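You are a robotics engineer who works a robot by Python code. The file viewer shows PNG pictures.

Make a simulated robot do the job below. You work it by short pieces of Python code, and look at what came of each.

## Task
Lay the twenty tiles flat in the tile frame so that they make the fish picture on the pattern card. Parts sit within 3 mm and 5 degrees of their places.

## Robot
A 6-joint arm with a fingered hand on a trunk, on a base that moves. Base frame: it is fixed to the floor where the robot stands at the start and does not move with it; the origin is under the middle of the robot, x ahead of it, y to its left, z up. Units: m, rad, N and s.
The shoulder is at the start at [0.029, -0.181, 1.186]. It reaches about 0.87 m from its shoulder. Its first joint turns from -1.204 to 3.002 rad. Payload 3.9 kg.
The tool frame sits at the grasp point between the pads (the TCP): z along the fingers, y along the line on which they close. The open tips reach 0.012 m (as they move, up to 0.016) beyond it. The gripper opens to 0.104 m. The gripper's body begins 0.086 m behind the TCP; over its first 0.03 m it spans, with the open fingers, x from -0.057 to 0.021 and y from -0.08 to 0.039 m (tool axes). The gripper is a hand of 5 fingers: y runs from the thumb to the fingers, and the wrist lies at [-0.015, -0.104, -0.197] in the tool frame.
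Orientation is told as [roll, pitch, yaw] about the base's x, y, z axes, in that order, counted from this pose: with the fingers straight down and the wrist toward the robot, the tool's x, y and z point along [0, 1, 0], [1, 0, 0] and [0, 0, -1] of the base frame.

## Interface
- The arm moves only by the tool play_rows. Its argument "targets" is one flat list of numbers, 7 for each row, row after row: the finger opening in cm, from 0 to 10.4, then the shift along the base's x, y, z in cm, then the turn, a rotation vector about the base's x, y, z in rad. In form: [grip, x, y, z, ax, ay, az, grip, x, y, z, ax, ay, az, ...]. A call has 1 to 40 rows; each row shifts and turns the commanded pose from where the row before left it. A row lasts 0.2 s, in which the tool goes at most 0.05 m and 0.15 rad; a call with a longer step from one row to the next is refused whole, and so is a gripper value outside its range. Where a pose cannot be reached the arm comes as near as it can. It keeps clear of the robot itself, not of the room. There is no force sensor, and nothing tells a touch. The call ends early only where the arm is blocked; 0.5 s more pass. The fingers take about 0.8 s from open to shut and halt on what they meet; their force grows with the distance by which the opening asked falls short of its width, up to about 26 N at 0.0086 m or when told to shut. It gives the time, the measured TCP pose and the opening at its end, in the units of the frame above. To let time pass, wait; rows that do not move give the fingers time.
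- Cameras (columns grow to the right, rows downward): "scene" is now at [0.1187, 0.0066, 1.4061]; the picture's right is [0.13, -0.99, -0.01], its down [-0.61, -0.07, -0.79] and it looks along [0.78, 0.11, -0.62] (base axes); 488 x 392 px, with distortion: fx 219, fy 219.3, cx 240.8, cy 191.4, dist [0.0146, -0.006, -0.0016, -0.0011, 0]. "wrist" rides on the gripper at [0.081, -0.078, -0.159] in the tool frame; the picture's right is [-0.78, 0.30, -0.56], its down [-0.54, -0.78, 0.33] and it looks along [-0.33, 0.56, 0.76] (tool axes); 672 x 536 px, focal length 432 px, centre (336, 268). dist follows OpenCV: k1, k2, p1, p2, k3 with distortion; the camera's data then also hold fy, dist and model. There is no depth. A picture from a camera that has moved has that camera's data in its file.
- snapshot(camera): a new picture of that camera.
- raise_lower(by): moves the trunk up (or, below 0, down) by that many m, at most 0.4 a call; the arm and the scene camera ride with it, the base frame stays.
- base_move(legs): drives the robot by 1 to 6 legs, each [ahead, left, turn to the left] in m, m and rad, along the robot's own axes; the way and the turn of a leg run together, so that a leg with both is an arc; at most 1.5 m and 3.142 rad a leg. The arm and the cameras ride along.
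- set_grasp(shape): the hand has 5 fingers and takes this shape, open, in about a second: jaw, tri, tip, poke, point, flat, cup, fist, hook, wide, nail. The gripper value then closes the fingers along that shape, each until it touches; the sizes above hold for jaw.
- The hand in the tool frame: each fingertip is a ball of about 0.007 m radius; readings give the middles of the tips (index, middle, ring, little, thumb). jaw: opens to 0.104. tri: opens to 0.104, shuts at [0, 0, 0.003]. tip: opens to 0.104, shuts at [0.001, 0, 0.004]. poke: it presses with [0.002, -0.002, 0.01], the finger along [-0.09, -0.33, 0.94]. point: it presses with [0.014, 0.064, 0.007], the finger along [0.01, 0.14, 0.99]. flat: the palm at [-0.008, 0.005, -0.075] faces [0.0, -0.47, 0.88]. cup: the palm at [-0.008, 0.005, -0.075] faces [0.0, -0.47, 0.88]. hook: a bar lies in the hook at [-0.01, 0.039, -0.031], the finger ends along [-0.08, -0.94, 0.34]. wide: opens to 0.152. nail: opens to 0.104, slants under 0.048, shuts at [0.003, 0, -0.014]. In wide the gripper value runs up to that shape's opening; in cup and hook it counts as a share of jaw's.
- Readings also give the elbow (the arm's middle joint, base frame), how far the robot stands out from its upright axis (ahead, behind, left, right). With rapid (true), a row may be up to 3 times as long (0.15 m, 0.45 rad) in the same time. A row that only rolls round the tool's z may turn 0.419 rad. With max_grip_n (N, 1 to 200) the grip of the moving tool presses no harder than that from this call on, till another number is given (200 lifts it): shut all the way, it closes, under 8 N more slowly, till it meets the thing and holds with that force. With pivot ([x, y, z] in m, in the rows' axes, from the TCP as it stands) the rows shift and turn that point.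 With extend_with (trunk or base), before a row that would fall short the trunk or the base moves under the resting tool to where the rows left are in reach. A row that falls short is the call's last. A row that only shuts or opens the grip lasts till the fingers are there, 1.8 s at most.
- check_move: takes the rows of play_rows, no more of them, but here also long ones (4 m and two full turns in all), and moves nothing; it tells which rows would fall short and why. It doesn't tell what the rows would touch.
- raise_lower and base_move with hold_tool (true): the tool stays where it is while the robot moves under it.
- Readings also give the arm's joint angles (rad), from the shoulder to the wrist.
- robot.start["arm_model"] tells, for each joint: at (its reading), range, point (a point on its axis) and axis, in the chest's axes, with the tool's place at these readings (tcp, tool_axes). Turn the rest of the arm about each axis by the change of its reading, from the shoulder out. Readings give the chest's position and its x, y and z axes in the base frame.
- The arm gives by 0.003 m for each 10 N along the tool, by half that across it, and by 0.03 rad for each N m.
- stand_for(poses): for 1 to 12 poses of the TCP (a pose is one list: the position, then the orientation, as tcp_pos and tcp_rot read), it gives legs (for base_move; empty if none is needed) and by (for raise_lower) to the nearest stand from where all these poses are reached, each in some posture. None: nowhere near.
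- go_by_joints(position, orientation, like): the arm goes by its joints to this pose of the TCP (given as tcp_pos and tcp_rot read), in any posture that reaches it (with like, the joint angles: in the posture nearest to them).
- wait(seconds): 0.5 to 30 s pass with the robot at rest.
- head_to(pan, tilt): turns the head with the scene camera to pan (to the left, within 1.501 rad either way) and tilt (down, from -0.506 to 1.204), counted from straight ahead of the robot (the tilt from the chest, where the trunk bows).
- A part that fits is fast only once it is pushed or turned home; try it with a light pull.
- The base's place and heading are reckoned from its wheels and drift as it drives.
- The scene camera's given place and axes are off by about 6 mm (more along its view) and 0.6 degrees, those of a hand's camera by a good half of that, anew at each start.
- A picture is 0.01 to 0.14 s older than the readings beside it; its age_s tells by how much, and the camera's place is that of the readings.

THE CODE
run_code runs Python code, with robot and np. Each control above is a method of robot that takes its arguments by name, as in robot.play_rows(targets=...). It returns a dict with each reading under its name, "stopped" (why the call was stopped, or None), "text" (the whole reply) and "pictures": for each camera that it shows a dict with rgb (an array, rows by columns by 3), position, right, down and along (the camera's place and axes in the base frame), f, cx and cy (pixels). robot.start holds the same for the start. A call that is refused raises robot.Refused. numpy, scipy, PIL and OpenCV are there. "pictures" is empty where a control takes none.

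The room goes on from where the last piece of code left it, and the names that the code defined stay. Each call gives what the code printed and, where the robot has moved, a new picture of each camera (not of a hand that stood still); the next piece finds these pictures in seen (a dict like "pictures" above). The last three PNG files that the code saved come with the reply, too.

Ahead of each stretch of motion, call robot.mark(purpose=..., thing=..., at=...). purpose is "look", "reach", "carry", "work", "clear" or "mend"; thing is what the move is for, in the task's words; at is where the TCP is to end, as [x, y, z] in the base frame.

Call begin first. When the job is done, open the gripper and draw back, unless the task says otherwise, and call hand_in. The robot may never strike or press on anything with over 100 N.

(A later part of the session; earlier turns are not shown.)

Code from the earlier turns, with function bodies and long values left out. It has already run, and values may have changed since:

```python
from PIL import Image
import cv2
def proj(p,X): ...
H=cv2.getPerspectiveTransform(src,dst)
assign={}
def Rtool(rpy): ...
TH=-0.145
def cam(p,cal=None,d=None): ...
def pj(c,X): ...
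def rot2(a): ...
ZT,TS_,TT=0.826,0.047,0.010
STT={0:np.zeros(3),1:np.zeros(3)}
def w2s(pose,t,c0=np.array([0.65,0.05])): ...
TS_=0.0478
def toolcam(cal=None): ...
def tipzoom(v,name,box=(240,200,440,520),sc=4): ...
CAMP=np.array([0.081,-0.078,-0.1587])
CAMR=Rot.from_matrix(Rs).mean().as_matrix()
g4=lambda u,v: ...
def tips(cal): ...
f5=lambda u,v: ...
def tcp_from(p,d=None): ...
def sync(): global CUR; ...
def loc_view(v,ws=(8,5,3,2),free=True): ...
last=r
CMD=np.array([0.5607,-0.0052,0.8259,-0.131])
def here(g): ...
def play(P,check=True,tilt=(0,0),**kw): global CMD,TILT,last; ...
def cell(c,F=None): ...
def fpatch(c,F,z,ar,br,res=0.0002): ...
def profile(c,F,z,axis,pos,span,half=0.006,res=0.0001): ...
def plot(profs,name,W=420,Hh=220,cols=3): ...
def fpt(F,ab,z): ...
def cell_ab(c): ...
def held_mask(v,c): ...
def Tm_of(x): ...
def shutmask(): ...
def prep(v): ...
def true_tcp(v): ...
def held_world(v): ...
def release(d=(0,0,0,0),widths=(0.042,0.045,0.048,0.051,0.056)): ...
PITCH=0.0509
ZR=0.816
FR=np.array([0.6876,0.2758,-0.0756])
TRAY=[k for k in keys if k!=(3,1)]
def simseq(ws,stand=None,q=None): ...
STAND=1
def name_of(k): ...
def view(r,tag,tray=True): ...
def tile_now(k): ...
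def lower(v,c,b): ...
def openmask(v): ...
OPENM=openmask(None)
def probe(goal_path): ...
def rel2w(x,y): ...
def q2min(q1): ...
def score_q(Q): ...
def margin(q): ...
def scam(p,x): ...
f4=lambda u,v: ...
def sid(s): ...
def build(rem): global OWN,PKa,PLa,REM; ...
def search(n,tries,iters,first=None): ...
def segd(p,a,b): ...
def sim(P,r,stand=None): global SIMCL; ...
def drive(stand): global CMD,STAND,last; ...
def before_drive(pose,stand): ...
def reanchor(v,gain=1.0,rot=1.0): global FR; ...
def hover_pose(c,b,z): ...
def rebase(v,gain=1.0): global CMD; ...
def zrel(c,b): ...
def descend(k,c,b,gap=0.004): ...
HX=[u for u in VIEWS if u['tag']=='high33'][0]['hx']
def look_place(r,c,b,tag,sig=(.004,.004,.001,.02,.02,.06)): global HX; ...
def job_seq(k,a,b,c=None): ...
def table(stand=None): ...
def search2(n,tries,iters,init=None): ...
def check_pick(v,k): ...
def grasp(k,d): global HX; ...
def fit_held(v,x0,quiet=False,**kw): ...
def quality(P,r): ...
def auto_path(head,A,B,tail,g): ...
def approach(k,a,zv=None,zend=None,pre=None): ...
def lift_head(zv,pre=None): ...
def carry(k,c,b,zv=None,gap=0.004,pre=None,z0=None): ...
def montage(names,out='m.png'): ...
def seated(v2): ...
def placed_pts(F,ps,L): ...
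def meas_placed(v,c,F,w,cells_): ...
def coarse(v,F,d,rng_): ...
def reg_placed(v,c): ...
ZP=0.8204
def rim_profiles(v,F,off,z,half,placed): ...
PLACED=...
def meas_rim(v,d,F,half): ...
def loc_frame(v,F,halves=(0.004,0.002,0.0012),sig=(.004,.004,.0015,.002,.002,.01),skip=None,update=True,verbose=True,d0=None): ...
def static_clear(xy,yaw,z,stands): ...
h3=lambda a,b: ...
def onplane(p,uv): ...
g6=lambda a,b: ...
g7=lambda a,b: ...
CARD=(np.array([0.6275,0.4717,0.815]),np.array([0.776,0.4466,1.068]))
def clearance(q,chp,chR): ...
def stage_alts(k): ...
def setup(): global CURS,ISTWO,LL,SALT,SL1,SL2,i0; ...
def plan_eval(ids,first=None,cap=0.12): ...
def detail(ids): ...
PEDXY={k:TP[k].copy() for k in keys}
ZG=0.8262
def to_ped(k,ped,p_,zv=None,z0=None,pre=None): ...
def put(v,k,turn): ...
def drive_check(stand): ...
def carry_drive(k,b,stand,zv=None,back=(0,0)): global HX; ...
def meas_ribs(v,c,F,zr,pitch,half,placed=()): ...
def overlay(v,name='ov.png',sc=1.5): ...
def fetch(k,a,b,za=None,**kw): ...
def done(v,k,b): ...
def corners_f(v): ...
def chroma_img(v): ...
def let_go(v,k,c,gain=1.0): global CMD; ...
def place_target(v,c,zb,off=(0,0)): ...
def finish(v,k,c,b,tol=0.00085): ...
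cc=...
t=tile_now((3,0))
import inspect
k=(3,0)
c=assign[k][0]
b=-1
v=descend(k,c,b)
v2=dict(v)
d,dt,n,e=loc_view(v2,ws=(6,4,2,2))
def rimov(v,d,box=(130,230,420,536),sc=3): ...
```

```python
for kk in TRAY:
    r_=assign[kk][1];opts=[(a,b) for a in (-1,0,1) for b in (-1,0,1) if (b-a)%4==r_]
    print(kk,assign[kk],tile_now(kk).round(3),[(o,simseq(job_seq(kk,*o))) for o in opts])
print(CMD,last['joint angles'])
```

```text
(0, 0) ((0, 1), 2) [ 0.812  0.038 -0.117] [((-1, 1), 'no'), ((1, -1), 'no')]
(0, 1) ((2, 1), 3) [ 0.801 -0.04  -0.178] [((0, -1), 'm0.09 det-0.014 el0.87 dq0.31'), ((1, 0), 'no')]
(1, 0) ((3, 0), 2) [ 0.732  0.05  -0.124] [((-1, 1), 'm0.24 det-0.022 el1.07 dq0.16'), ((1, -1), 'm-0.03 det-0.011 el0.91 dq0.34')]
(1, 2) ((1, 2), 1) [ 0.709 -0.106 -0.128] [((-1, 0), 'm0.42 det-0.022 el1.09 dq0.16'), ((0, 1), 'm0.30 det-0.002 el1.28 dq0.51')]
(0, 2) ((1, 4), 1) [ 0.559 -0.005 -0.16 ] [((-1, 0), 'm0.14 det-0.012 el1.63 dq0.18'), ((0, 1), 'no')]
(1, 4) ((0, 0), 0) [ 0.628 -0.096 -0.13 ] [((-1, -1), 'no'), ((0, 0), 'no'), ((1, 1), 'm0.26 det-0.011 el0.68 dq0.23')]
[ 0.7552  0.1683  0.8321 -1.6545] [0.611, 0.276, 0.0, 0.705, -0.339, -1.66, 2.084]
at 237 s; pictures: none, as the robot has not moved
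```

```python
_zrel0=zrel
def zrel(c,b):
    nb=[(c[0]-1,c[1]),(c[0]+1,c[1])] if b==0 else [(c[0],c[1]-1),(c[0],c[1]+1)]
    return _zrel0(c,b)+(0.0004 if any(n in PLACED for n in nb) else 0)
k=(0,2);v=fetch(k,-1,0,za=0.85,zv=0.853)
```

```text
path (0.55, 1, 0.04) quality 0.09 ik err 0.0000, margin 0.09, det -0.0152, max dq 0.19 | rail 0.025(cam) wall 0.047(cam) card 0.088(wrist2)
stopped None t 240.6 n 11 pos [ 0.5598 -0.005   0.8267] err mm [0.5 0.5 0. ] rot err [-0.001 -0.002  0.003] w 0.0617 tips [[9.3, 38.1, 3.9], [-9.2, 37.5, 4.2], [0.0, -38.6, 2.9]]
tray fit d [-0.1  1.2 -0.6 -2.5  4.6 -0.7] 173 0.12
held mm [0.46 1.46 3.44] deg [0.33 0.1  0.17] n 218 inl 203 med 0.19
pick error mm [ 0.2 -1.5 -1. ] yaw -0.003 (tray: z 3.3) tilt [-0.005 -0.005] true-cmd [-0.3  1.4 -0.1]
stopped None t 242.1 n 2 pos [ 0.5588 -0.0082  0.8248] err mm [-0.7 -1.2 -0.8] rot err [ 0.002 -0.002  0.001] w 0.0439 tips [[8.5, 29.3, 4.0], [-8.4, 28.9, 3.7], [0.0, -29.9, 2.9]]
held mm [-0.2   0.33  1.19] deg [0.4  0.4  0.57] n 155 inl 149 med 0.14
path (0, 1, 0) quality 0.14 ik err 0.0000, margin 0.14, det -0.0141, max dq 0.15 | rail 0.143(palm) wall 0.150(knuckle) card 0.187(cam)
stopped None t 246.3 n 18 pos [0.7031 0.1724 0.8335] err mm [-0.1 -0.  -0.6] rot err [-0.004 -0.009 -0.   ] w 0.0435 tips [[8.5, 29.3, 4.0], [-8.4, 28.9, 3.7], [0.0, -29.9, 2.9]]
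held mm [-0.05  0.15  1.41] deg [1.1  1.17 0.27] n 159 inl 155 med 0.14
coarse [ 0.2  0.2 -0. ] 55.8 252
frame fit d [-0.1  0.   0.3  0.9 -0.8  2.1] ribs 1/0.27 rim 2/0.16 tile pts 277/0.14 sd mm [0.16 0.09 0.17]
correction mm [-0.39 -0.22 -0.86] yaw -0.0075 true-cmd [ 0.1  0.3 -0.3]
at 246 s; pictures: scene, wrist, m.png, ov.png
```

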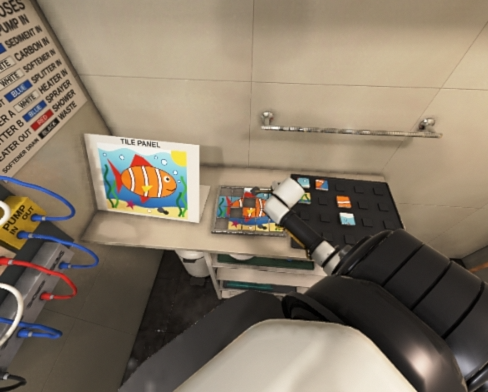

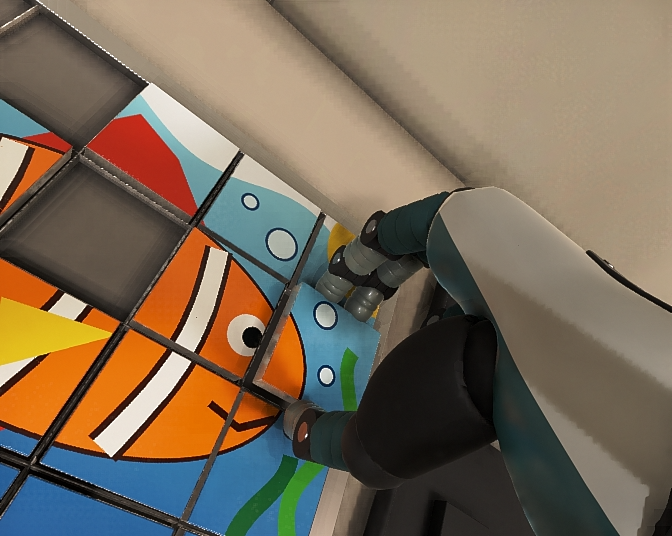

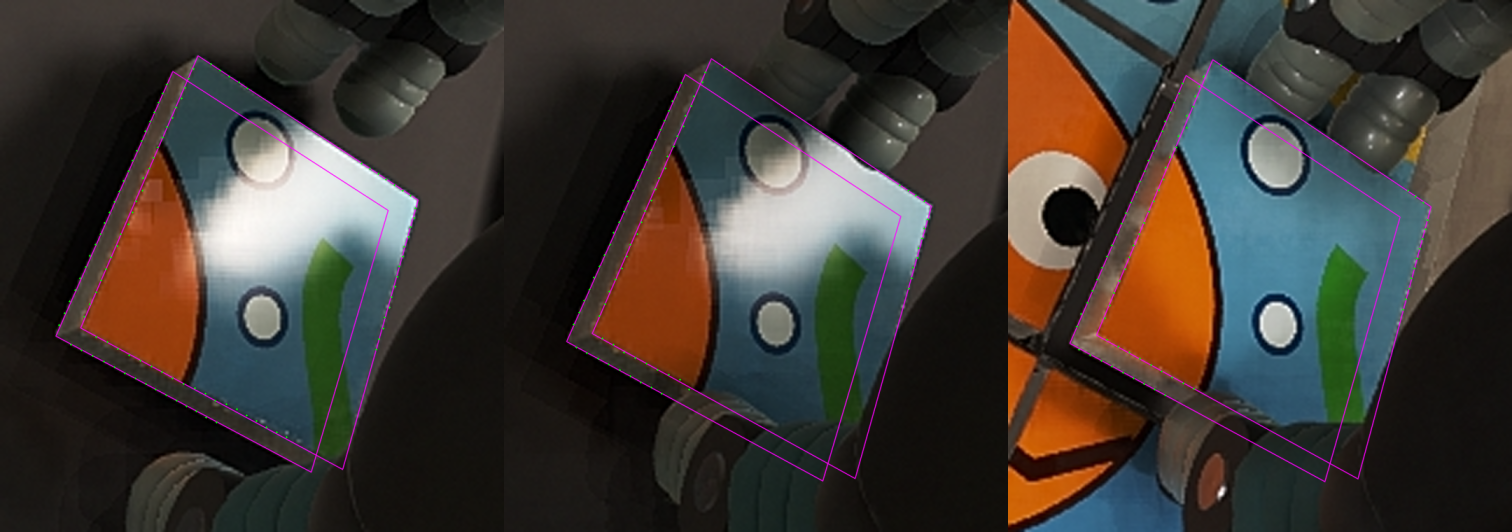

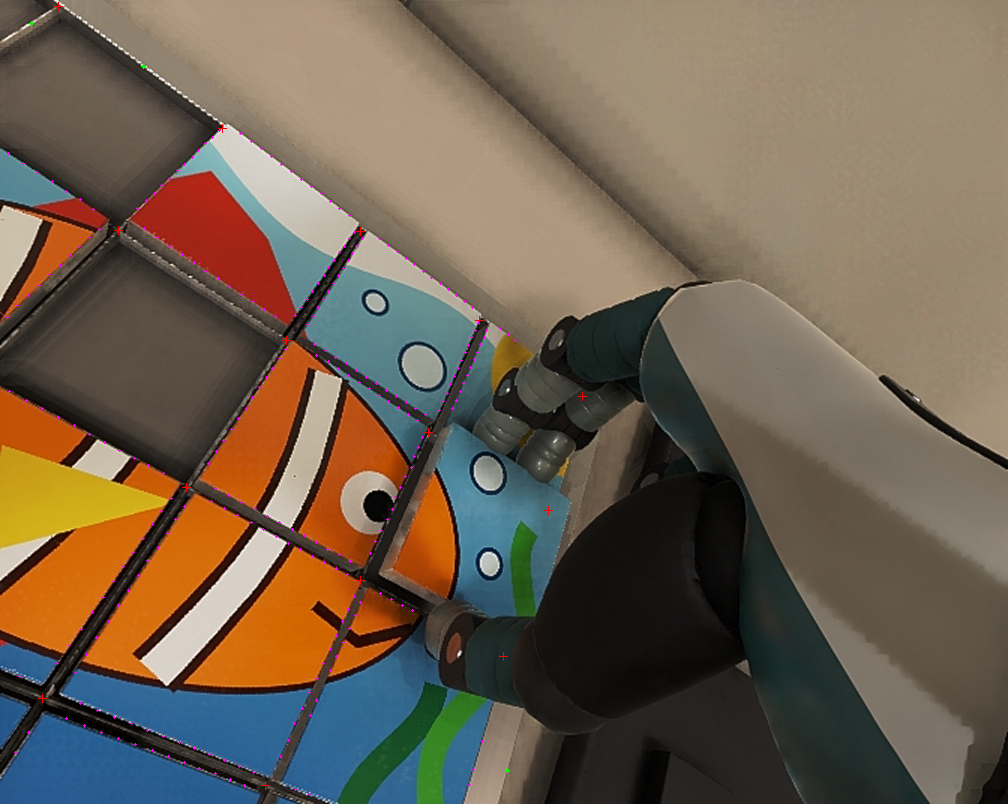

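```python
v2=done(v,k,0)
k=(0,1);v=approach(k,0,zv=0.853);d=check_pick(v,k);montage(['pick.png'])
```

```text
stopped None t 246.8 n 1 pos [0.7025 0.1719 0.8329] err mm [-0.3 -0.3 -0.3] rot err [-0.001 -0.008 -0.002] w 0.0435 tips [[8.5, 29.3, 4.0], [-8.4, 28.9, 3.7], [0.0, -29.9, 2.9]]
held mm [-0.03  0.15  1.37] deg [1.17 1.2  0.28] n 160 inl 156 med 0.15
coarse [ 0.2 -0.2 -0. ] 55.3 252
frame fit d [-0.8 -0.6  0.5  0.1 -1.9  5.9] ribs 1/0.18 rim 2/0.21 tile pts 277/0.15 sd mm [0.15 0.09 0.17]
correction mm [ 0.43  0.71 -0.57] yaw -0.0018 true-cmd [-0.3 -0.5  0.3]
stopped None t 248.7 n 5 pos [0.7015 0.1723 0.8326] err mm [-1.7 -0.7 -0.6] rot err [-0.001 -0.006 -0.001] w 0.0559 tips [[9.1, 34.9, 4.3], [-9.4, 35.8, 4.6], [-0.7, -36.6, 3.1]]
coarse [ 1.  -0.2 -0. ] 55.9 253
frame fit d [ 0.6 -0.3  0.   0.5 -2.1  2.7] ribs 1/0.22 rim 1/0.08 tile pts 269/0.15 sd mm [0.15 0.09 0.19]
held mm [-0.42  1.06 13.13] deg [ 0.44  0.19 -0.29] n 164 inl 161 med 0.08
placed (1, 4) off mm [-0.05 -0.11] yaw deg 0.43 top z 0.8196 tilt deg [-0.04 -0.15]
SEATED
-----
path (0, 1, 0) quality 0.23 ik err 0.0000, margin 0.42, det -0.0137, max dq 0.13 | rail 0.072(palm) wall 0.033(knuckle) card 0.187(cam)
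stopped None t 252.2 n 11 pos [ 0.7998 -0.0407  0.827 ] err mm [-1.3 -0.3  0.3] rot err [-0.005 -0.003 -0.002] w 0.061 tips [[9.2, 37.3, 4.0], [-8.1, 38.1, 3.8], [0.0, -38.6, 3.3]]
tray fit d [ 2.6  2.9 -0.  -2.7 13.   0.5] 122 0.14
held mm [-2.04  1.41  3.31] deg [0.27 0.36 0.35] n 191 inl 182 med 0.15
pick error mm [ 1.  -2.3 -0.9] yaw -0.006 (tray: z 3.2) tilt [-0.01  0.01] true-cmd [-0.7  2.2 -0.2]
at 252 s; pictures: scene, wrist, m0.png, m.png
```

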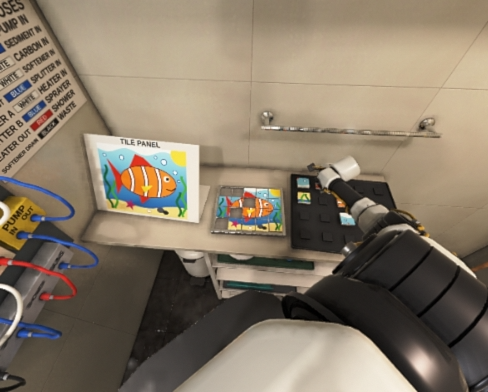

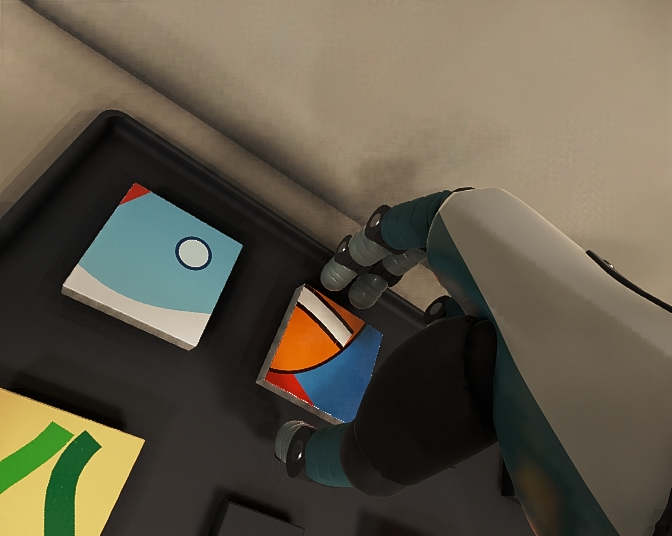

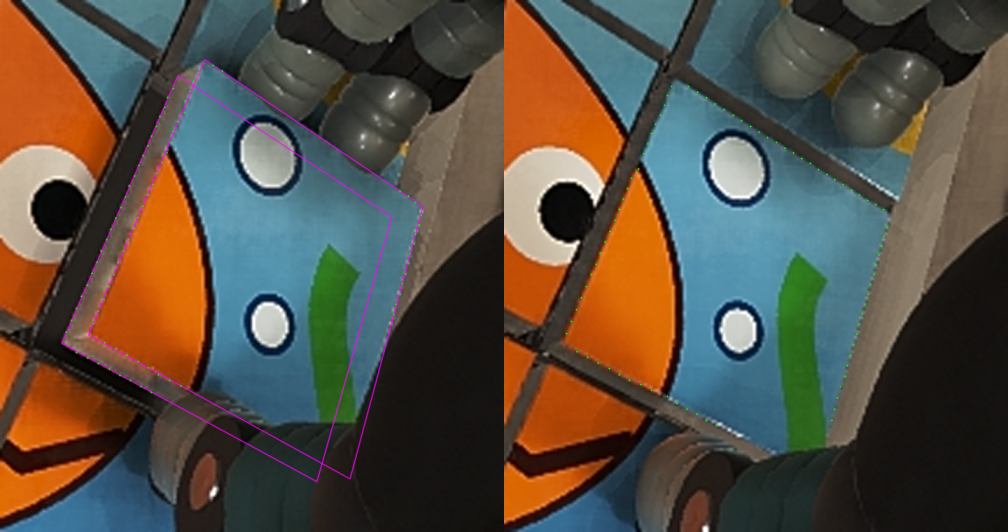

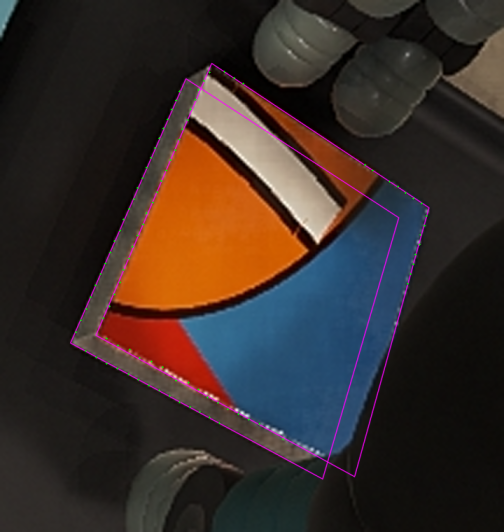

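```python
d[2]*=0.4;d[:2]*=0.85
v=grasp(k,d);montage(['shut.png']);c=assign[k][0];b=-1
for zv in (0.85,0.845):
    hp=hover_pose(c,b,ZP+0.004+TT+HX[2]);head,A=lift_head(0.85)
    try: P=auto_path(head,A,np.r_[hp[:2],zv,hp[3]],[[*hp,0,0.25]],0)
    except Exception as e: print(e)
print(P.round(3))
```

```text
stopped None t 253.8 n 2 pos [ 0.8011 -0.0423  0.8272] err mm [-1.  -0.   0.8] rot err [-0.004 -0.004  0.005] w 0.0429 tips [[9.5, 27.5, 4.4], [-8.1, 28.7, 3.9], [0.5, -30.7, 3.1]]
held mm [ 0.18 -0.3   2.74] deg [0.54 0.43 0.41] n 171 inl 168 med 0.12
path (0, 1, 0) quality 0.09 ik err 0.0000, margin 0.13, det -0.0139, max dq 0.23 | rail 0.073(wrist) wall 0.032(knuckle) card 0.017(cam)
path (0, 1, 0.04) quality 0.10 ik err 0.0000, margin 0.15, det -0.0139, max dq 0.19 | rail 0.054(cam) wall 0.032(knuckle) card 0.017(cam)
[[ 0.802 -0.042  0.832 -0.184  0.   ]
 [ 0.802 -0.042  0.843 -0.185  0.   ]
 [ 0.801 -0.026  0.85  -0.247  0.   ]
 [ 0.8    0.007  0.849 -0.378  0.   ]
 [ 0.798  0.041  0.849 -0.512  0.   ]
 [ 0.791  0.075  0.848 -0.645  0.   ]
 [ 0.782  0.109  0.848 -0.779  0.   ]
 [ 0.772  0.143  0.847 -0.913  0.   ]
 [ 0.757  0.177  0.847 -1.046  0.   ]
 [ 0.74   0.211  0.847 -1.18   0.   ]
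 [ 0.722  0.245  0.846 -1.313  0.   ]
 [ 0.698  0.279  0.846 -1.447  0.   ]
 [ 0.675  0.312  0.845 -1.578  0.   ]
 [ 0.665  0.328  0.84  -1.638  0.   ]
 [ 0.664  0.328  0.836 -1.64   0.   ]]
at 254 s; pictures: scene, wrist, m.png
```

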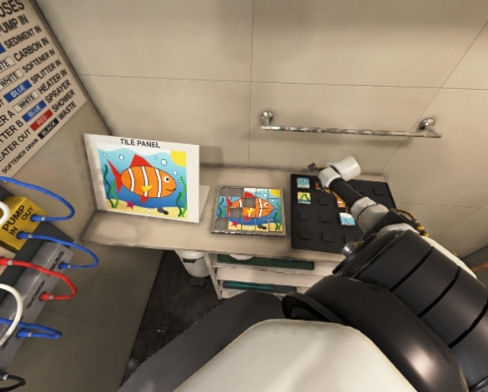

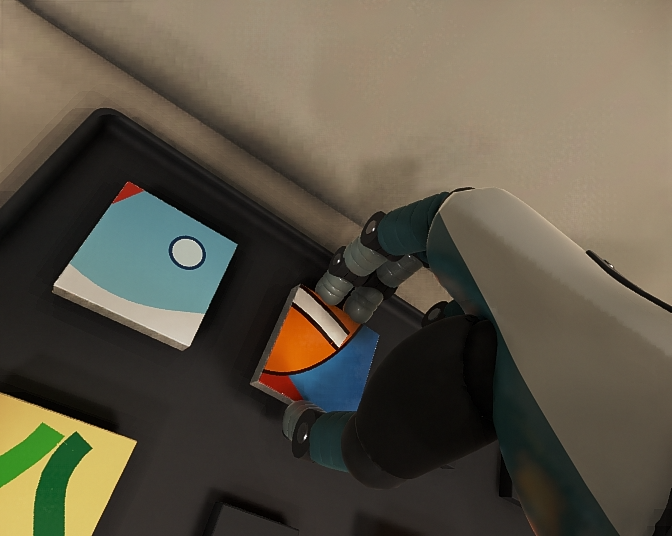

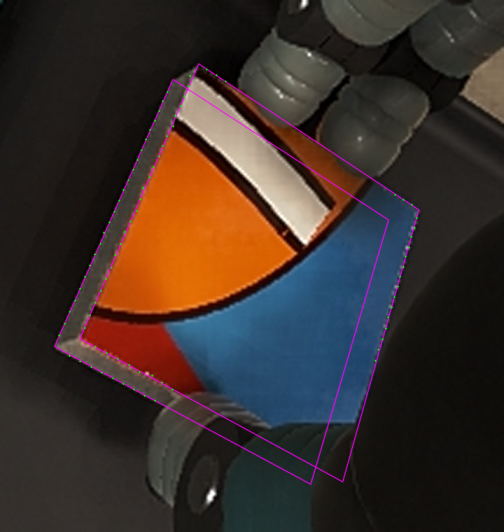

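```python
sp=robot.snapshot(camera='scene')['pictures']['scene'];print({k_:v_ for k_,v_ in sp.items() if k_!='rgb'})
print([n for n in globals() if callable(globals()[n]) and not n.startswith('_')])
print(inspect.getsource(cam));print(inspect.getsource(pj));print(CARD)
```

```text
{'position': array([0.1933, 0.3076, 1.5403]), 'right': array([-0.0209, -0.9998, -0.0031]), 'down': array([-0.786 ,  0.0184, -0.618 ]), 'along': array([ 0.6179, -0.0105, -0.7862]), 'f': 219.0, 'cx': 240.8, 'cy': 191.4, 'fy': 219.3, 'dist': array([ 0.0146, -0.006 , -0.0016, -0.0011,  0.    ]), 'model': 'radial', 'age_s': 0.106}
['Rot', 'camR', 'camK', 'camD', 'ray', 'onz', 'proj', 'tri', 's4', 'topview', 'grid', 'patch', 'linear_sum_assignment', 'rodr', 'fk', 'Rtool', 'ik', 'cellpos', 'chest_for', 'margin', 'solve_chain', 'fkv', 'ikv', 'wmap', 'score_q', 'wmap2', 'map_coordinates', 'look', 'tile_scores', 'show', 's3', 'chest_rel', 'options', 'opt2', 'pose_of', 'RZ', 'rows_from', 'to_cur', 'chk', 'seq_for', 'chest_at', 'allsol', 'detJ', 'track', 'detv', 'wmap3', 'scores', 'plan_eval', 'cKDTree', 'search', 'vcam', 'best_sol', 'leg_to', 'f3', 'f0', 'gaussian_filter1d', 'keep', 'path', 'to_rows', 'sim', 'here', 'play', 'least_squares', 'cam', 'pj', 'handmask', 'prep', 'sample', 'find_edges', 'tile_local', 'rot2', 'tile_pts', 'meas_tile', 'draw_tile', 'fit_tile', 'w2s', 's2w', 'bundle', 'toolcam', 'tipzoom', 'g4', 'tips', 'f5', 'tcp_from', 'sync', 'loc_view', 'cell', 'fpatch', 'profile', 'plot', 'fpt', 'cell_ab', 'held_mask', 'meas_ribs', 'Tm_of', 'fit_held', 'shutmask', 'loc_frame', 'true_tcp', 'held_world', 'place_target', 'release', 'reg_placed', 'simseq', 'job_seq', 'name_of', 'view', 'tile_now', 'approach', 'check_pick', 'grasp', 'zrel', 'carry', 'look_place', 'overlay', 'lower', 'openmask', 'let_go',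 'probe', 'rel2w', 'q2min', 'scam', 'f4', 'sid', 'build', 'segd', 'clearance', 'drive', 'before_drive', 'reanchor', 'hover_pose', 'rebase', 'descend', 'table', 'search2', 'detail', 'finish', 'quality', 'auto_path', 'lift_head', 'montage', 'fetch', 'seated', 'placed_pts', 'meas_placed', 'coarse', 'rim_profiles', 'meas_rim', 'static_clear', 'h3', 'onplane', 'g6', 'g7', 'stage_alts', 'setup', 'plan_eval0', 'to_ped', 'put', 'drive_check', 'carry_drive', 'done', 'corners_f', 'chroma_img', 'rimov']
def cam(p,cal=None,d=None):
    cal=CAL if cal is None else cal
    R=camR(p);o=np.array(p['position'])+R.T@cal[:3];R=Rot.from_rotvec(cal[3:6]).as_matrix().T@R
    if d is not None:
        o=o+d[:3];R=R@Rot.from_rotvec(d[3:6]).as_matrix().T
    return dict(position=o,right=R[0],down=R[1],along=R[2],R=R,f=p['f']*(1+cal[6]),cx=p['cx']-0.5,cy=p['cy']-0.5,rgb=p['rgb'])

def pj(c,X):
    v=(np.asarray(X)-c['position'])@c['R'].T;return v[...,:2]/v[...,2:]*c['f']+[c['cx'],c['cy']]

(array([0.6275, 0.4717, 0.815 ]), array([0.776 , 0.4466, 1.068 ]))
at 254 s; pictures: none, as the robot has not moved
```

```python
def sov(sp,box=(150,110,400,260),sc=6,extra=()):
    x0,y0,x1,y1=box;im=cv2.resize(sp['rgb'][y0:y1,x0:x1],None,fx=sc,fy=sc,interpolation=cv2.INTER_CUBIC)
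    try: c=scam(sp)
    except Exception as e: print(e);c=sp
    P=lambda X:(np.array(proj(c,np.array([X]))).reshape(-1)[:2]-[x0,y0]+.5)*sc
    for s in np.linspace(0,1,30):
        u=P(CARD[0]+s*(CARD[1]-CARD[0]));cv2.circle(im,(int(u[0]),int(u[1])),1,(255,0,0),-1)
    for i in (0,4):
        for j in (0,5):
            u=P(fpt(FR,np.array([2-i,2.5-j])*PITCH,ZR));cv2.drawMarker(im,(int(u[0]),int(u[1])),(255,0,255),cv2.MARKER_CROSS,10,1)
    Rt=Rtool([0,0,CMD[3]])
    for X in [CMD[:3]+Rt@(CAMP-0.012*CAMR[2]),*extra]:
        u=P(X);r=0.03*219/((X-c['position'])@c['along'])*sc;cv2.circle(im,(int(u[0]),int(u[1])),int(r),(0,255,0),1)
    Image.fromarray(im).save('ov.png')
sov(sp,extra=[hp[:3]+Rtool([0,0,hp[3]])@(CAMP-0.012*CAMR[2])])
```

```text
scam() missing 1 required positional argument: 'x'
at 254 s; pictures: ov.png
```

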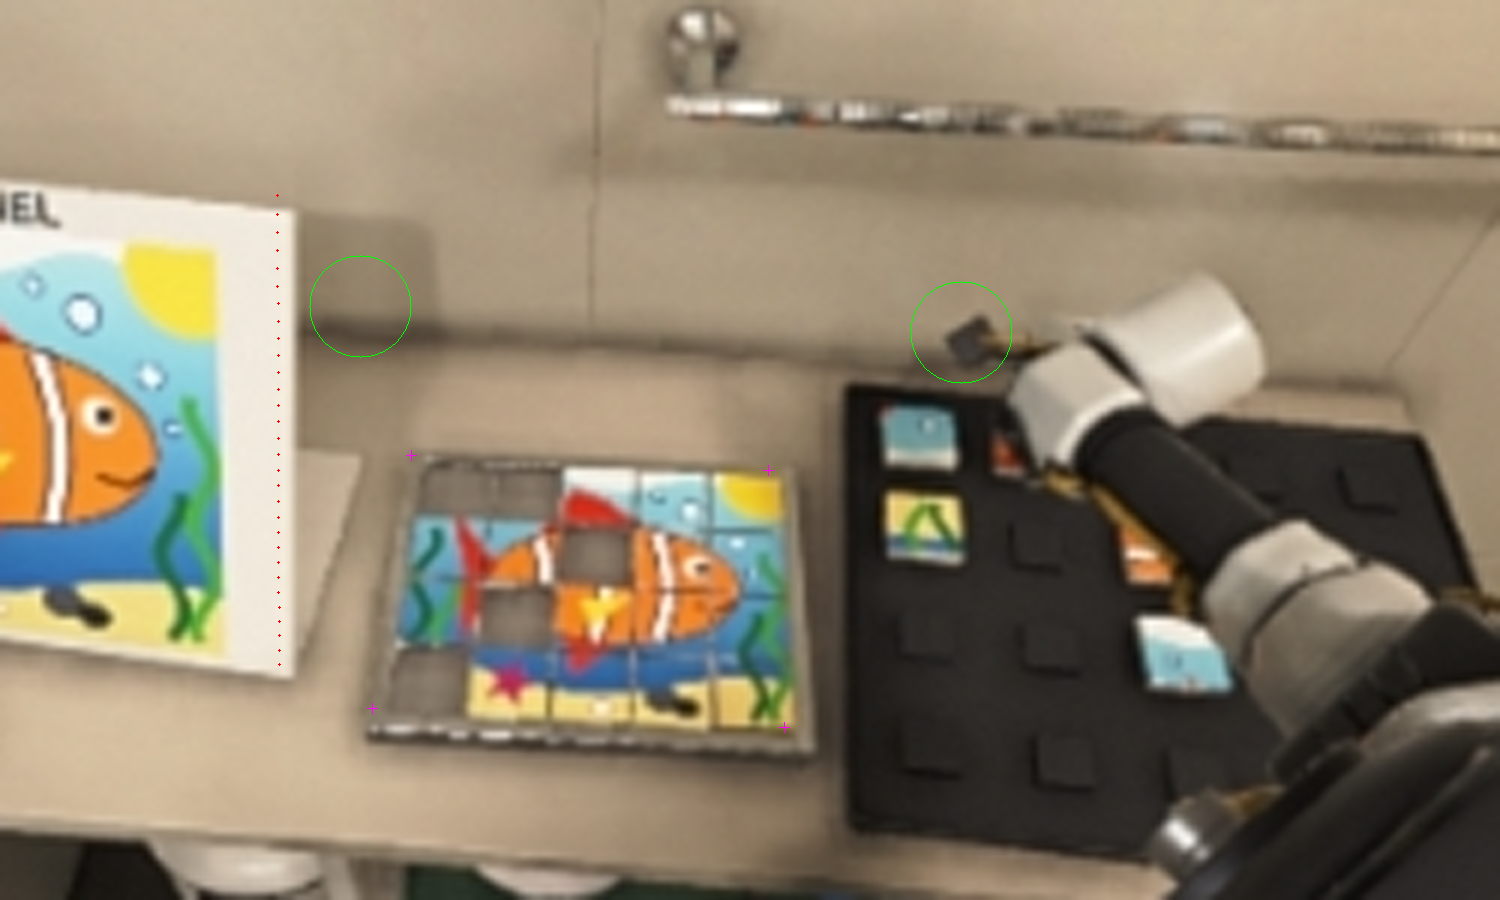

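```python
v=carry(k,c,b,zv=0.848,z0=0.853);montage(['held.png']);overlay(v)
```

```text
path (0, 1, 0) quality 0.09 ik err 0.0000, margin 0.13, det -0.0139, max dq 0.24 | rail 0.071(palm) wall 0.032(knuckle) card 0.017(cam)
stopped None t 258.2 n 16 pos [0.6654 0.329  0.8362] err mm [1.2 0.9 0.6] rot err [-0.003 -0.006 -0.003] w 0.0433 tips [[9.5, 27.5, 4.4], [-7.6, 28.1, 3.3], [0.5, -30.7, 3.1]]
held mm [ 0.23 -0.73  3.4 ] deg [0.66 1.14 0.5 ] n 151 inl 144 med 0.18
coarse [-0.2  0.6 -0. ] 49.9 417
frame fit d [-1.   1.1 -1.3 -3.3 -0.3  3.1] ribs 2/0.05 rim 10/0.21 tile pts 432/0.13 sd mm [0.11 0.1  0.14]
correction mm [-0.25 -1.11 -2.16] yaw 0.0011 true-cmd [ 0.4  1.2 -0.5]
at 258 s; pictures: scene, wrist, m.png, ov.png
```

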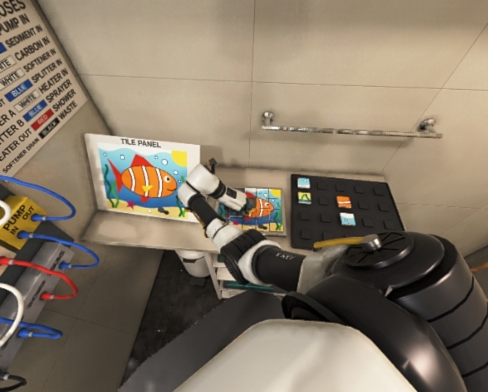

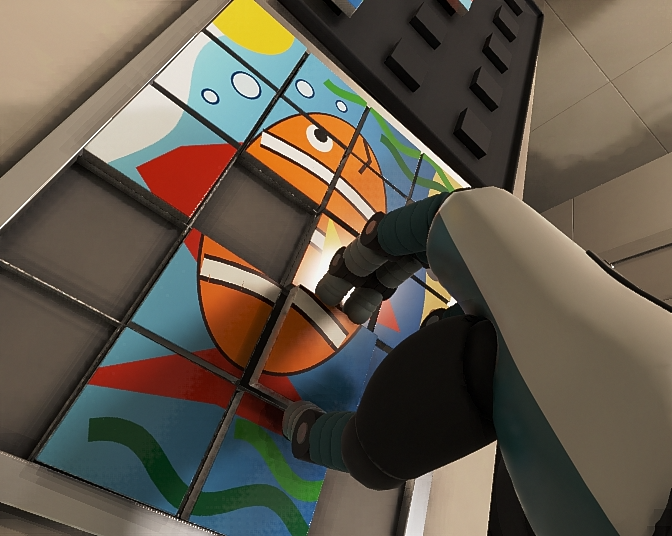

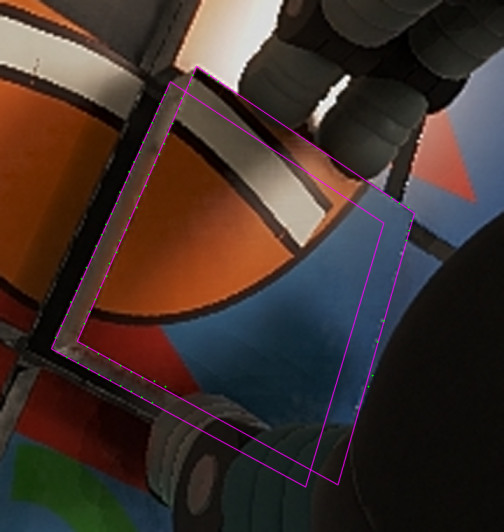

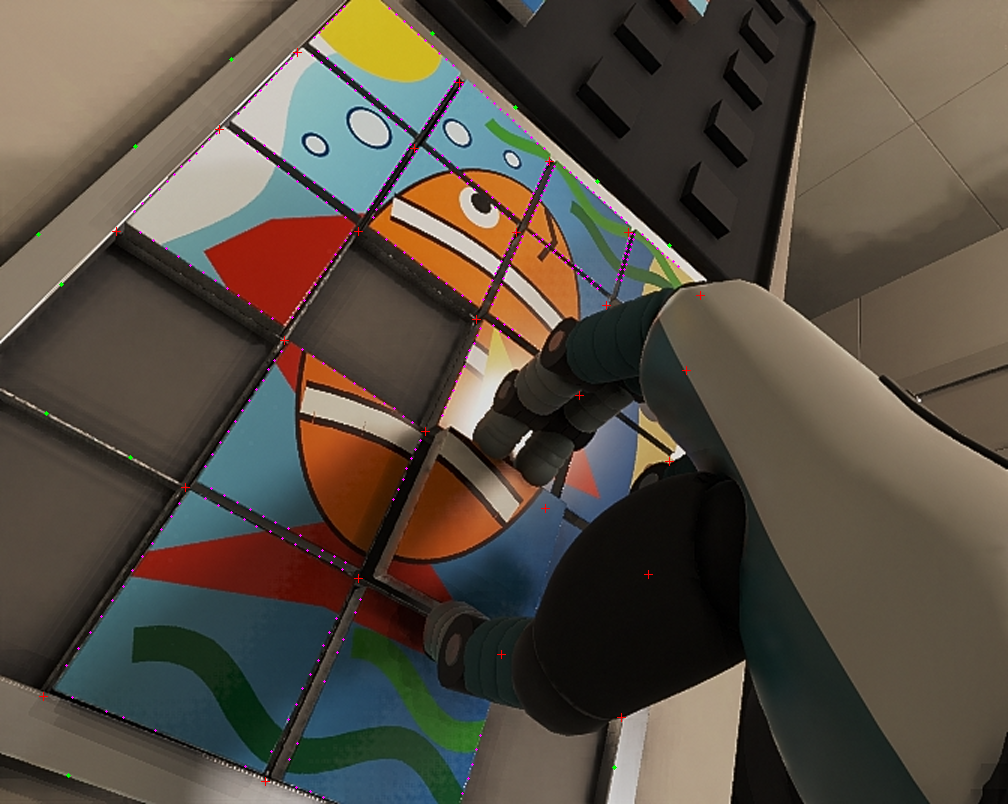

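```python
v2=done(v,k,-1)
k=(1,2);v=approach(k,-1,zv=0.848);d=check_pick(v,k);montage(['pick.png'])
```

```text
stopped None t 258.9 n 1 pos [0.6644 0.3262 0.8339] err mm [ 0.4 -0.8  0.4] rot err [-0.004 -0.006 -0.002] w 0.0435 tips [[9.5, 27.5, 4.4], [-9.0, 28.1, 4.1], [1.1, -30.0, 3.4]]
held mm [ 0.12 -1.08  3.24] deg [0.27 0.75 1.05] n 158 inl 150 med 0.19
coarse [ 0.2  1.8 -0. ] 52.2 413
frame fit d [-0.4  2.2 -0.7 -3.  -0.7  1.3] ribs 2/0.04 rim 10/0.59 tile pts 441/0.12 sd mm [0.12 0.12 0.16]
correction mm [ 0.35  0.   -0.6 ] yaw 0.0055 true-cmd [ 0.2  0.9 -0.1]
stopped None t 260.7 n 5 pos [0.6646 0.3262 0.8347] err mm [ 0.2 -0.7  1.3] rot err [-0.004 -0.009 -0.001] w 0.0552 tips [[8.1, 34.5, 4.5], [-9.4, 34.7, 3.3], [0.2, -36.2, 3.3]]
coarse [ 0.6  2.2 -0. ] 48.5 409
frame fit d [-0.3  1.6 -1.5 -0.9  0.1  3.5] ribs 2/0.06 rim 9/0.16 tile pts 435/0.12 sd mm [0.11 0.11 0.16]
held mm [-0.35 -0.31 13.73] deg [0.52 0.81 0.4 ] n 161 inl 153 med 0.1
placed (2, 1) off mm [ 0.1  -0.39] yaw deg 0.56 top z 0.8196 tilt deg [-0.59  0.07]
SEATED
-----
path (0, 0.7, 0.04) quality 0.10 ik err 0.0000, margin 0.13, det -0.0222, max dq 0.09 | rail 0.027(cam) wall 0.056(cam) card 0.018(cam)
stopped None t 264.5 n 15 pos [ 0.7097 -0.1084  0.8272] err mm [ 0.9 -2.1  0.5] rot err [-0.007 -0.004  0.004] w 0.0613 tips [[8.8, 37.1, 4.1], [-9.0, 38.5, 4.4], [-0.6, -39.2, 3.8]]
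tray fit d [-0.6  4.6 -1.9 -3.9  0.6  0.8] 73 0.15
held mm [-0.2   2.05  2.77] deg [0.44 0.55 0.18] n 211 inl 187 med 0.15
pick error mm [-0.5 -2.  -0.4] yaw -0.003 (tray: z 2.2) tilt [-0.007 -0.008] true-cmd [ 0.2  1.8 -1.1]
at 265 s; pictures: scene, wrist, m0.png, m.png
```

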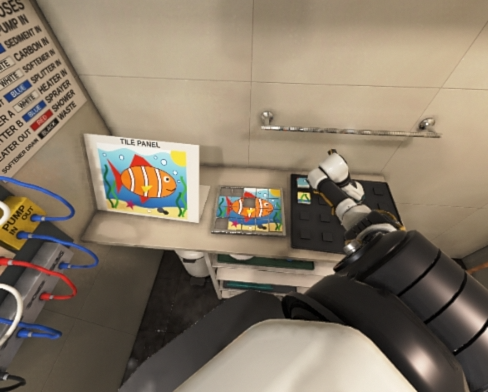

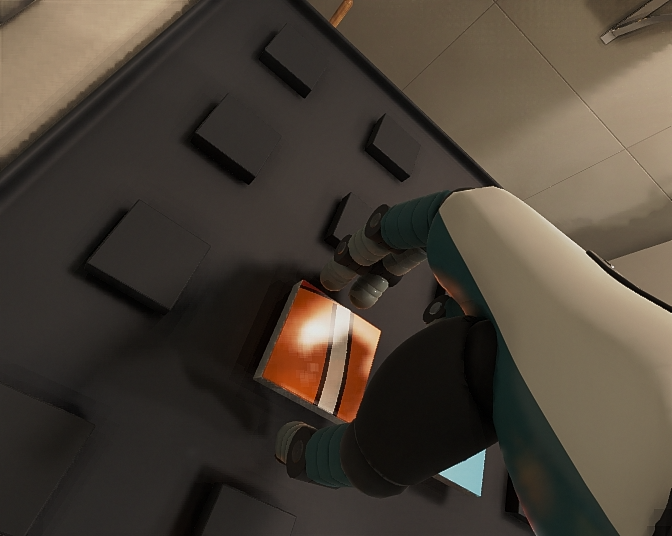

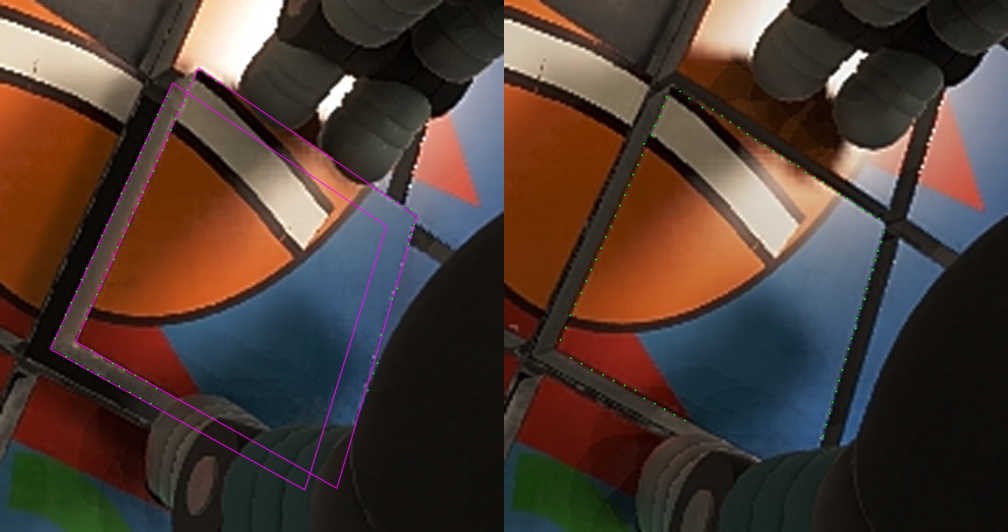

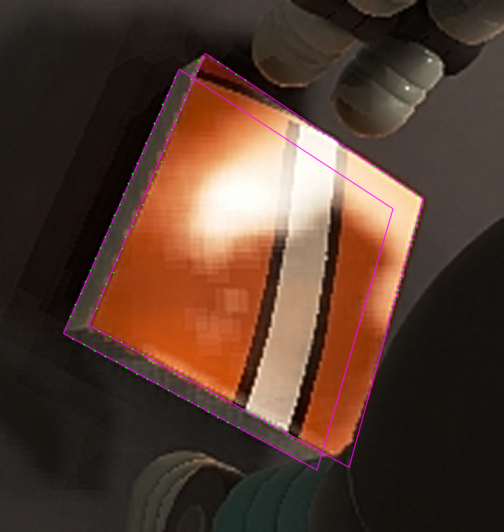

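```python
d[2]*=0.5;d[:2]*=0.85
v=grasp(k,d);c=assign[k][0];b=0
v=carry(k,c,b,zv=0.852,z0=0.849);montage(['shut.png','held.png']);overlay(v)
```

```text
stopped None t 265.8 n 2 pos [ 0.7101 -0.1074  0.8264] err mm [ 1.6  0.6 -0.1] rot err [-0.005 -0.009 -0.002] w 0.0446 tips [[9.1, 29.1, 3.4], [-8.8, 30.1, 3.8], [0.1, -30.9, 3.1]]
held mm [-0.68  0.2   2.4 ] deg [ 0.7   1.07 -0.61] n 156 inl 148 med 0.14
path (0, 1, 0) quality 0.20 ik err 0.0000, margin 0.41, det -0.0224, max dq 0.14 | rail 0.030(cam) wall 0.063(cam) card 0.097(cam)
stopped None t 270.1 n 17 pos [0.7105 0.2752 0.8336] err mm [-0.7  0.7 -1.7] rot err [-0.001 -0.    -0.005] w 0.0435 tips [[9.1, 29.1, 3.4], [-8.1, 29.0, 4.3], [1.2, -29.6, 2.5]]
held mm [ 0.06 -0.11  2.46] deg [1.27 0.83 0.57] n 167 inl 162 med 0.16
coarse [ 0.6 -0.2 -0. ] 55.7 221
frame fit d [ 0.3 -0.2  1.4 -0.4  0.8  0.5] ribs 2/0.07 rim 6/0.27 tile pts 247/0.14 sd mm [0.11 0.07 0.13]
correction mm [ 0.4  -0.97 -2.03] yaw 0.0248 true-cmd [-0.5  0.5 -0.3]
at 270 s; pictures: scene, wrist, m.png, ov.png
```

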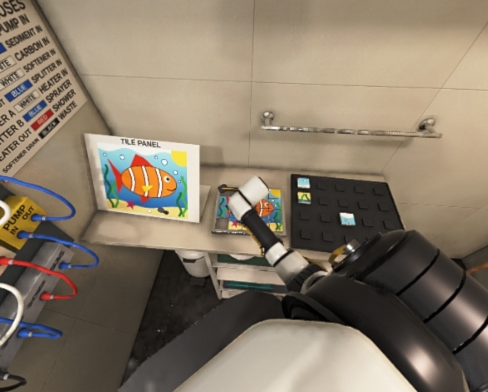

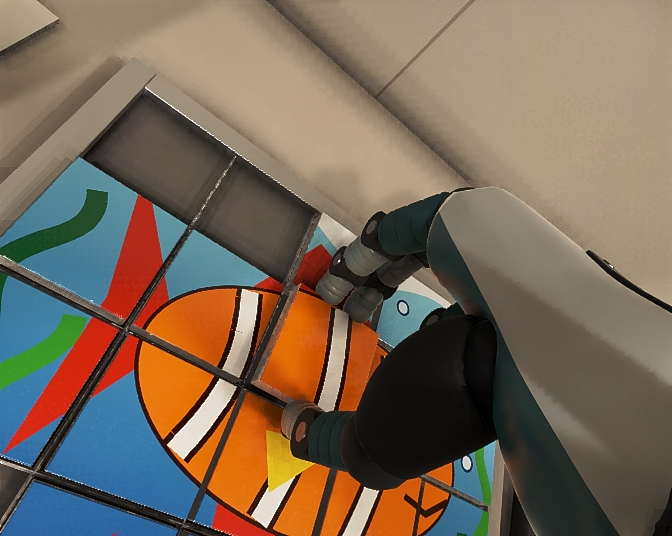

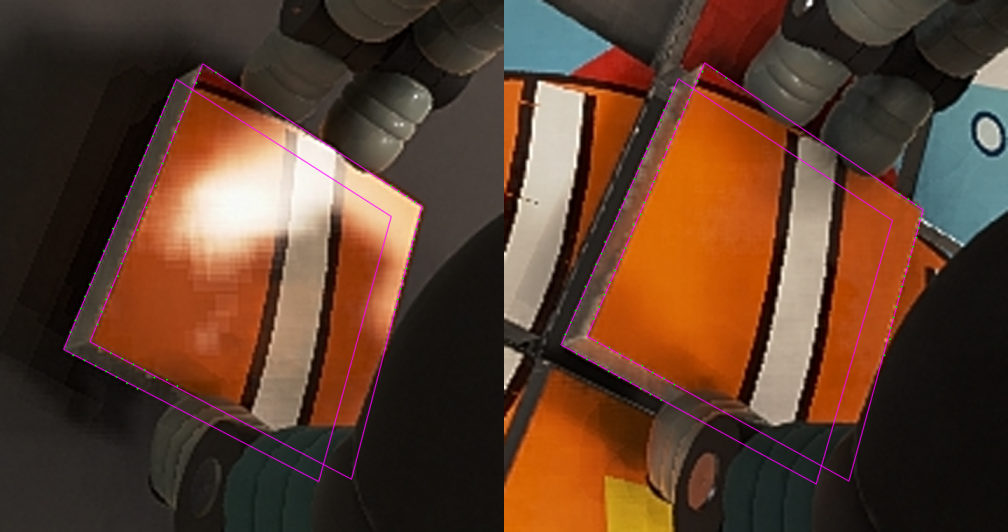

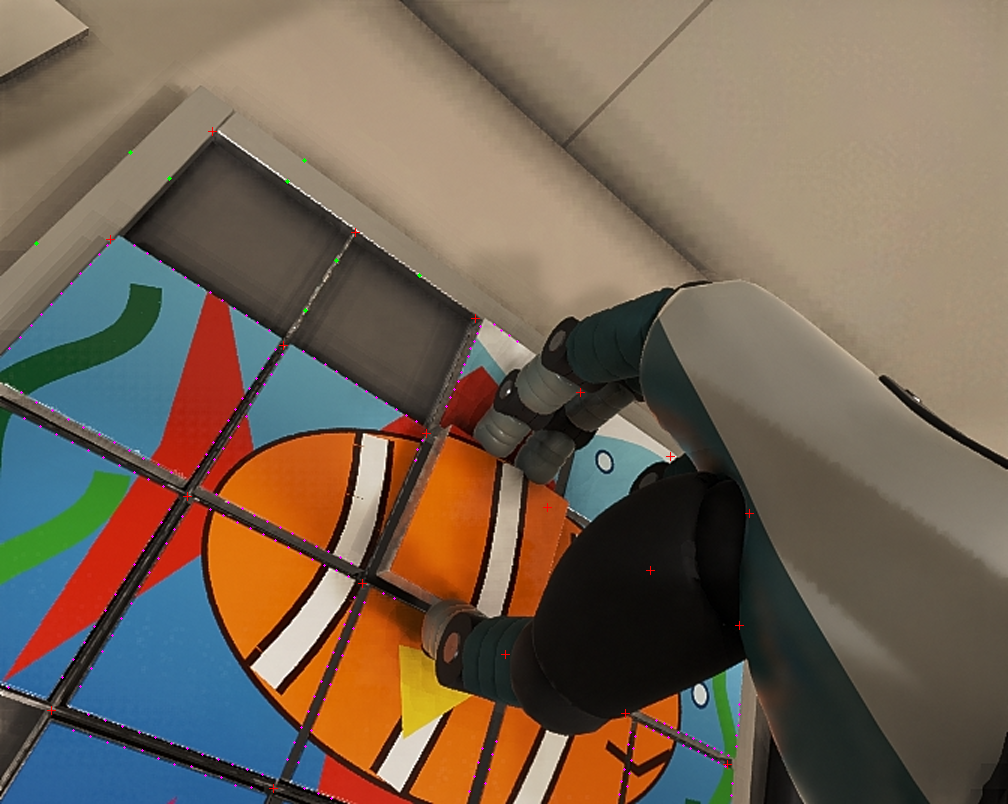

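```python
v2=done(v,k,0)
t=tile_now((0,0));cc=cell((0,1));H=np.pi/2
for ped in [(1,1),(1,2),(2,0),(2,1),(2,3),(1,3),(3,1),(3,2)]:
    pp=w2s(PEDXY[ped],STT[STAND]);y0=TH+STT[STAND][2]
    s1={p_:simseq([[t[0],t[1],ZG,t[2]],[t[0],t[1],.85,t[2]],[pp[0],pp[1],.85,y0+p_*H],[pp[0],pp[1],ZG,y0+p_*H]]) for p_ in (-1,1)}
    s2={(a,b):simseq([[pp[0],pp[1],ZG,y0+a*H],[pp[0],pp[1],.85,y0+a*H],[cc[0],cc[1],.85,cc[2]+b*H],[cc[0],cc[1],ZG,cc[2]+b*H]]) for a,b in ((1,0),(-1,0),(0,1))}
    print(ped,pp.round(3),s1,s2)
```

```text
stopped None t 270.8 n 1 pos [0.7101 0.272  0.833 ] err mm [-1.5 -1.4 -0.2] rot err [-0.002 -0.008 -0.002] w 0.0435 tips [[9.1, 29.1, 3.4], [-8.1, 29.0, 4.3], [1.2, -29.6, 2.5]]
held mm [ 0.08 -0.14  2.42] deg [1.22 0.91 0.65] n 168 inl 166 med 0.11
coarse [ 1.   0.6 -0. ] 56.8 222
frame fit d [ 1.1  0.3 -0.2  0.6  0.   0.1] ribs 2/0.06 rim 5/0.20 tile pts 254/0.15 sd mm [0.12 0.07 0.13]
correction mm [-0.12  1.43  0.11] yaw -0.001 true-cmd [-0.4 -1.  -0.5]
stopped None t 271.2 n 1 pos [0.7111 0.2741 0.8339] err mm [-0.3 -0.8  0.5] rot err [-0.001 -0.008 -0.002] w 0.0435 tips [[9.1, 29.1, 3.4], [-8.1, 29.0, 4.3], [1.2, -29.6, 2.5]]
held mm [-0.17 -0.08  2.43] deg [1.24 0.91 0.14] n 164 inl 163 med 0.12
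coarse [-0.6 -0.6 -0. ] 56.6 221
frame fit d [-0.1 -0.8 -1.   0.3 -0.  -0.4] ribs 2/0.09 rim 5/0.41 tile pts 254/0.16 sd mm [0.12 0.07 0.14]
correction mm [-0.02  0.8   0.05] yaw -0.0088 true-cmd [-0.4 -1.6 -0.5]
stopped None t 273.0 n 5 pos [0.7113 0.2742 0.8346] err mm [-0.2 -1.5  1.2] rot err [ 0.001 -0.008 -0.001] w 0.0552 tips [[9.0, 35.0, 4.3], [-7.8, 34.5, 4.1], [0.6, -36.0, 3.1]]
coarse [-0.6  1.  -0. ] 56.0 213
frame fit d [-0.1  0.7 -1.4  0.2  0.3  0.3] ribs 2/0.06 rim 5/0.19 tile pts 249/0.15 sd mm [0.11 0.07 0.14]
held mm [-1.77  1.38 14.55] deg [-0.2   2.71 -0.62] n 158 inl 147 med 0.13
placed (1, 2) off mm [0.41 0.34] yaw deg 0.8 top z 0.8186 tilt deg [-0.84 -2.71]
CHECK SEATING
Traceback (most recent call last):
  File "code109", line 1, in <module>
    v2=done(v,k,0)
  File "code79", line 17, in done
    if not seated(v2): raise RuntimeError('check seating')
                       ^^^^^^^^^^^^^^^^^^^^^^^^^^^^^^^^^^^
RuntimeError: check seating
at 273 s; pictures: scene, wrist, m0.png
```

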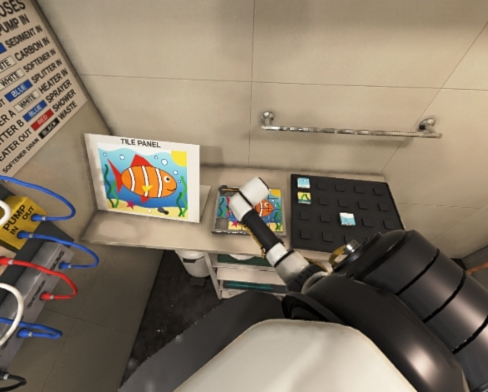

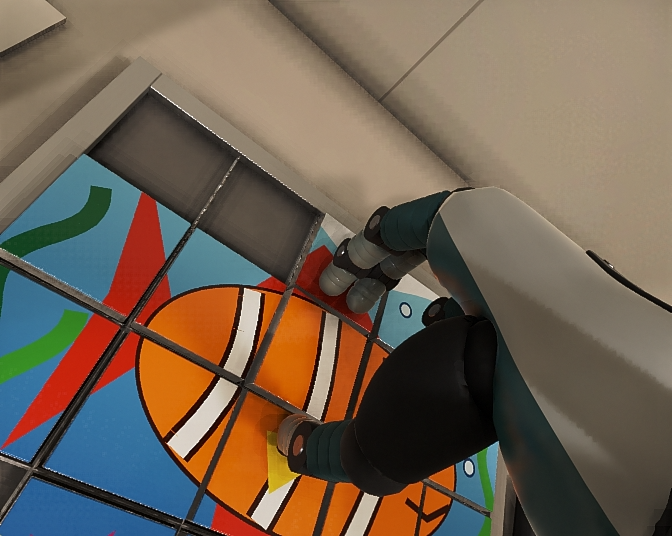

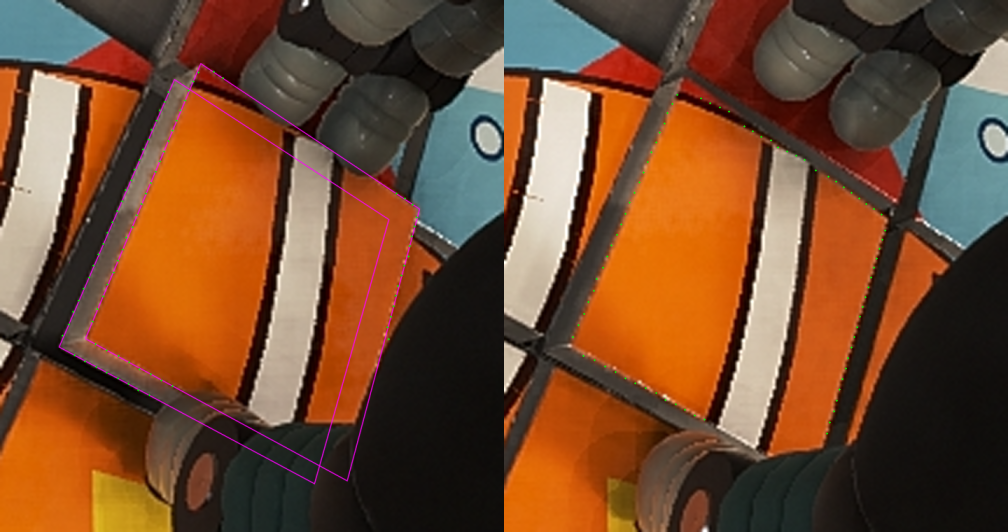

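```python
v2=view(last,'chk12',tray=False);prep(v2);v2['m']=OPENM
loc_frame(v2,FR,skip=(1,2),update=False)
cc=cam(v2['p'],d=v2['d'])
Image.fromarray(np.hstack([cv2.resize(v2['p']['rgb'][265:440,220:400],None,fx=5,fy=5,interpolation=cv2.INTER_CUBIC),rimov(v2,v2['d'],box=(220,265,400,440),sc=5)])).save('ov.png');print(PLACED[(1,2)])
```

```text
coarse [-0.6  1.  -0. ] 54.6 280
frame fit d [-0.2  0.7 -1.3  0.2  0.3  0.3] ribs 2/0.06 rim 5/0.18 tile pts 273/0.14 sd mm [0.11 0.07 0.13]
[0.0259 0.0003 0.014 ]
at 273 s; pictures: ov.png
```

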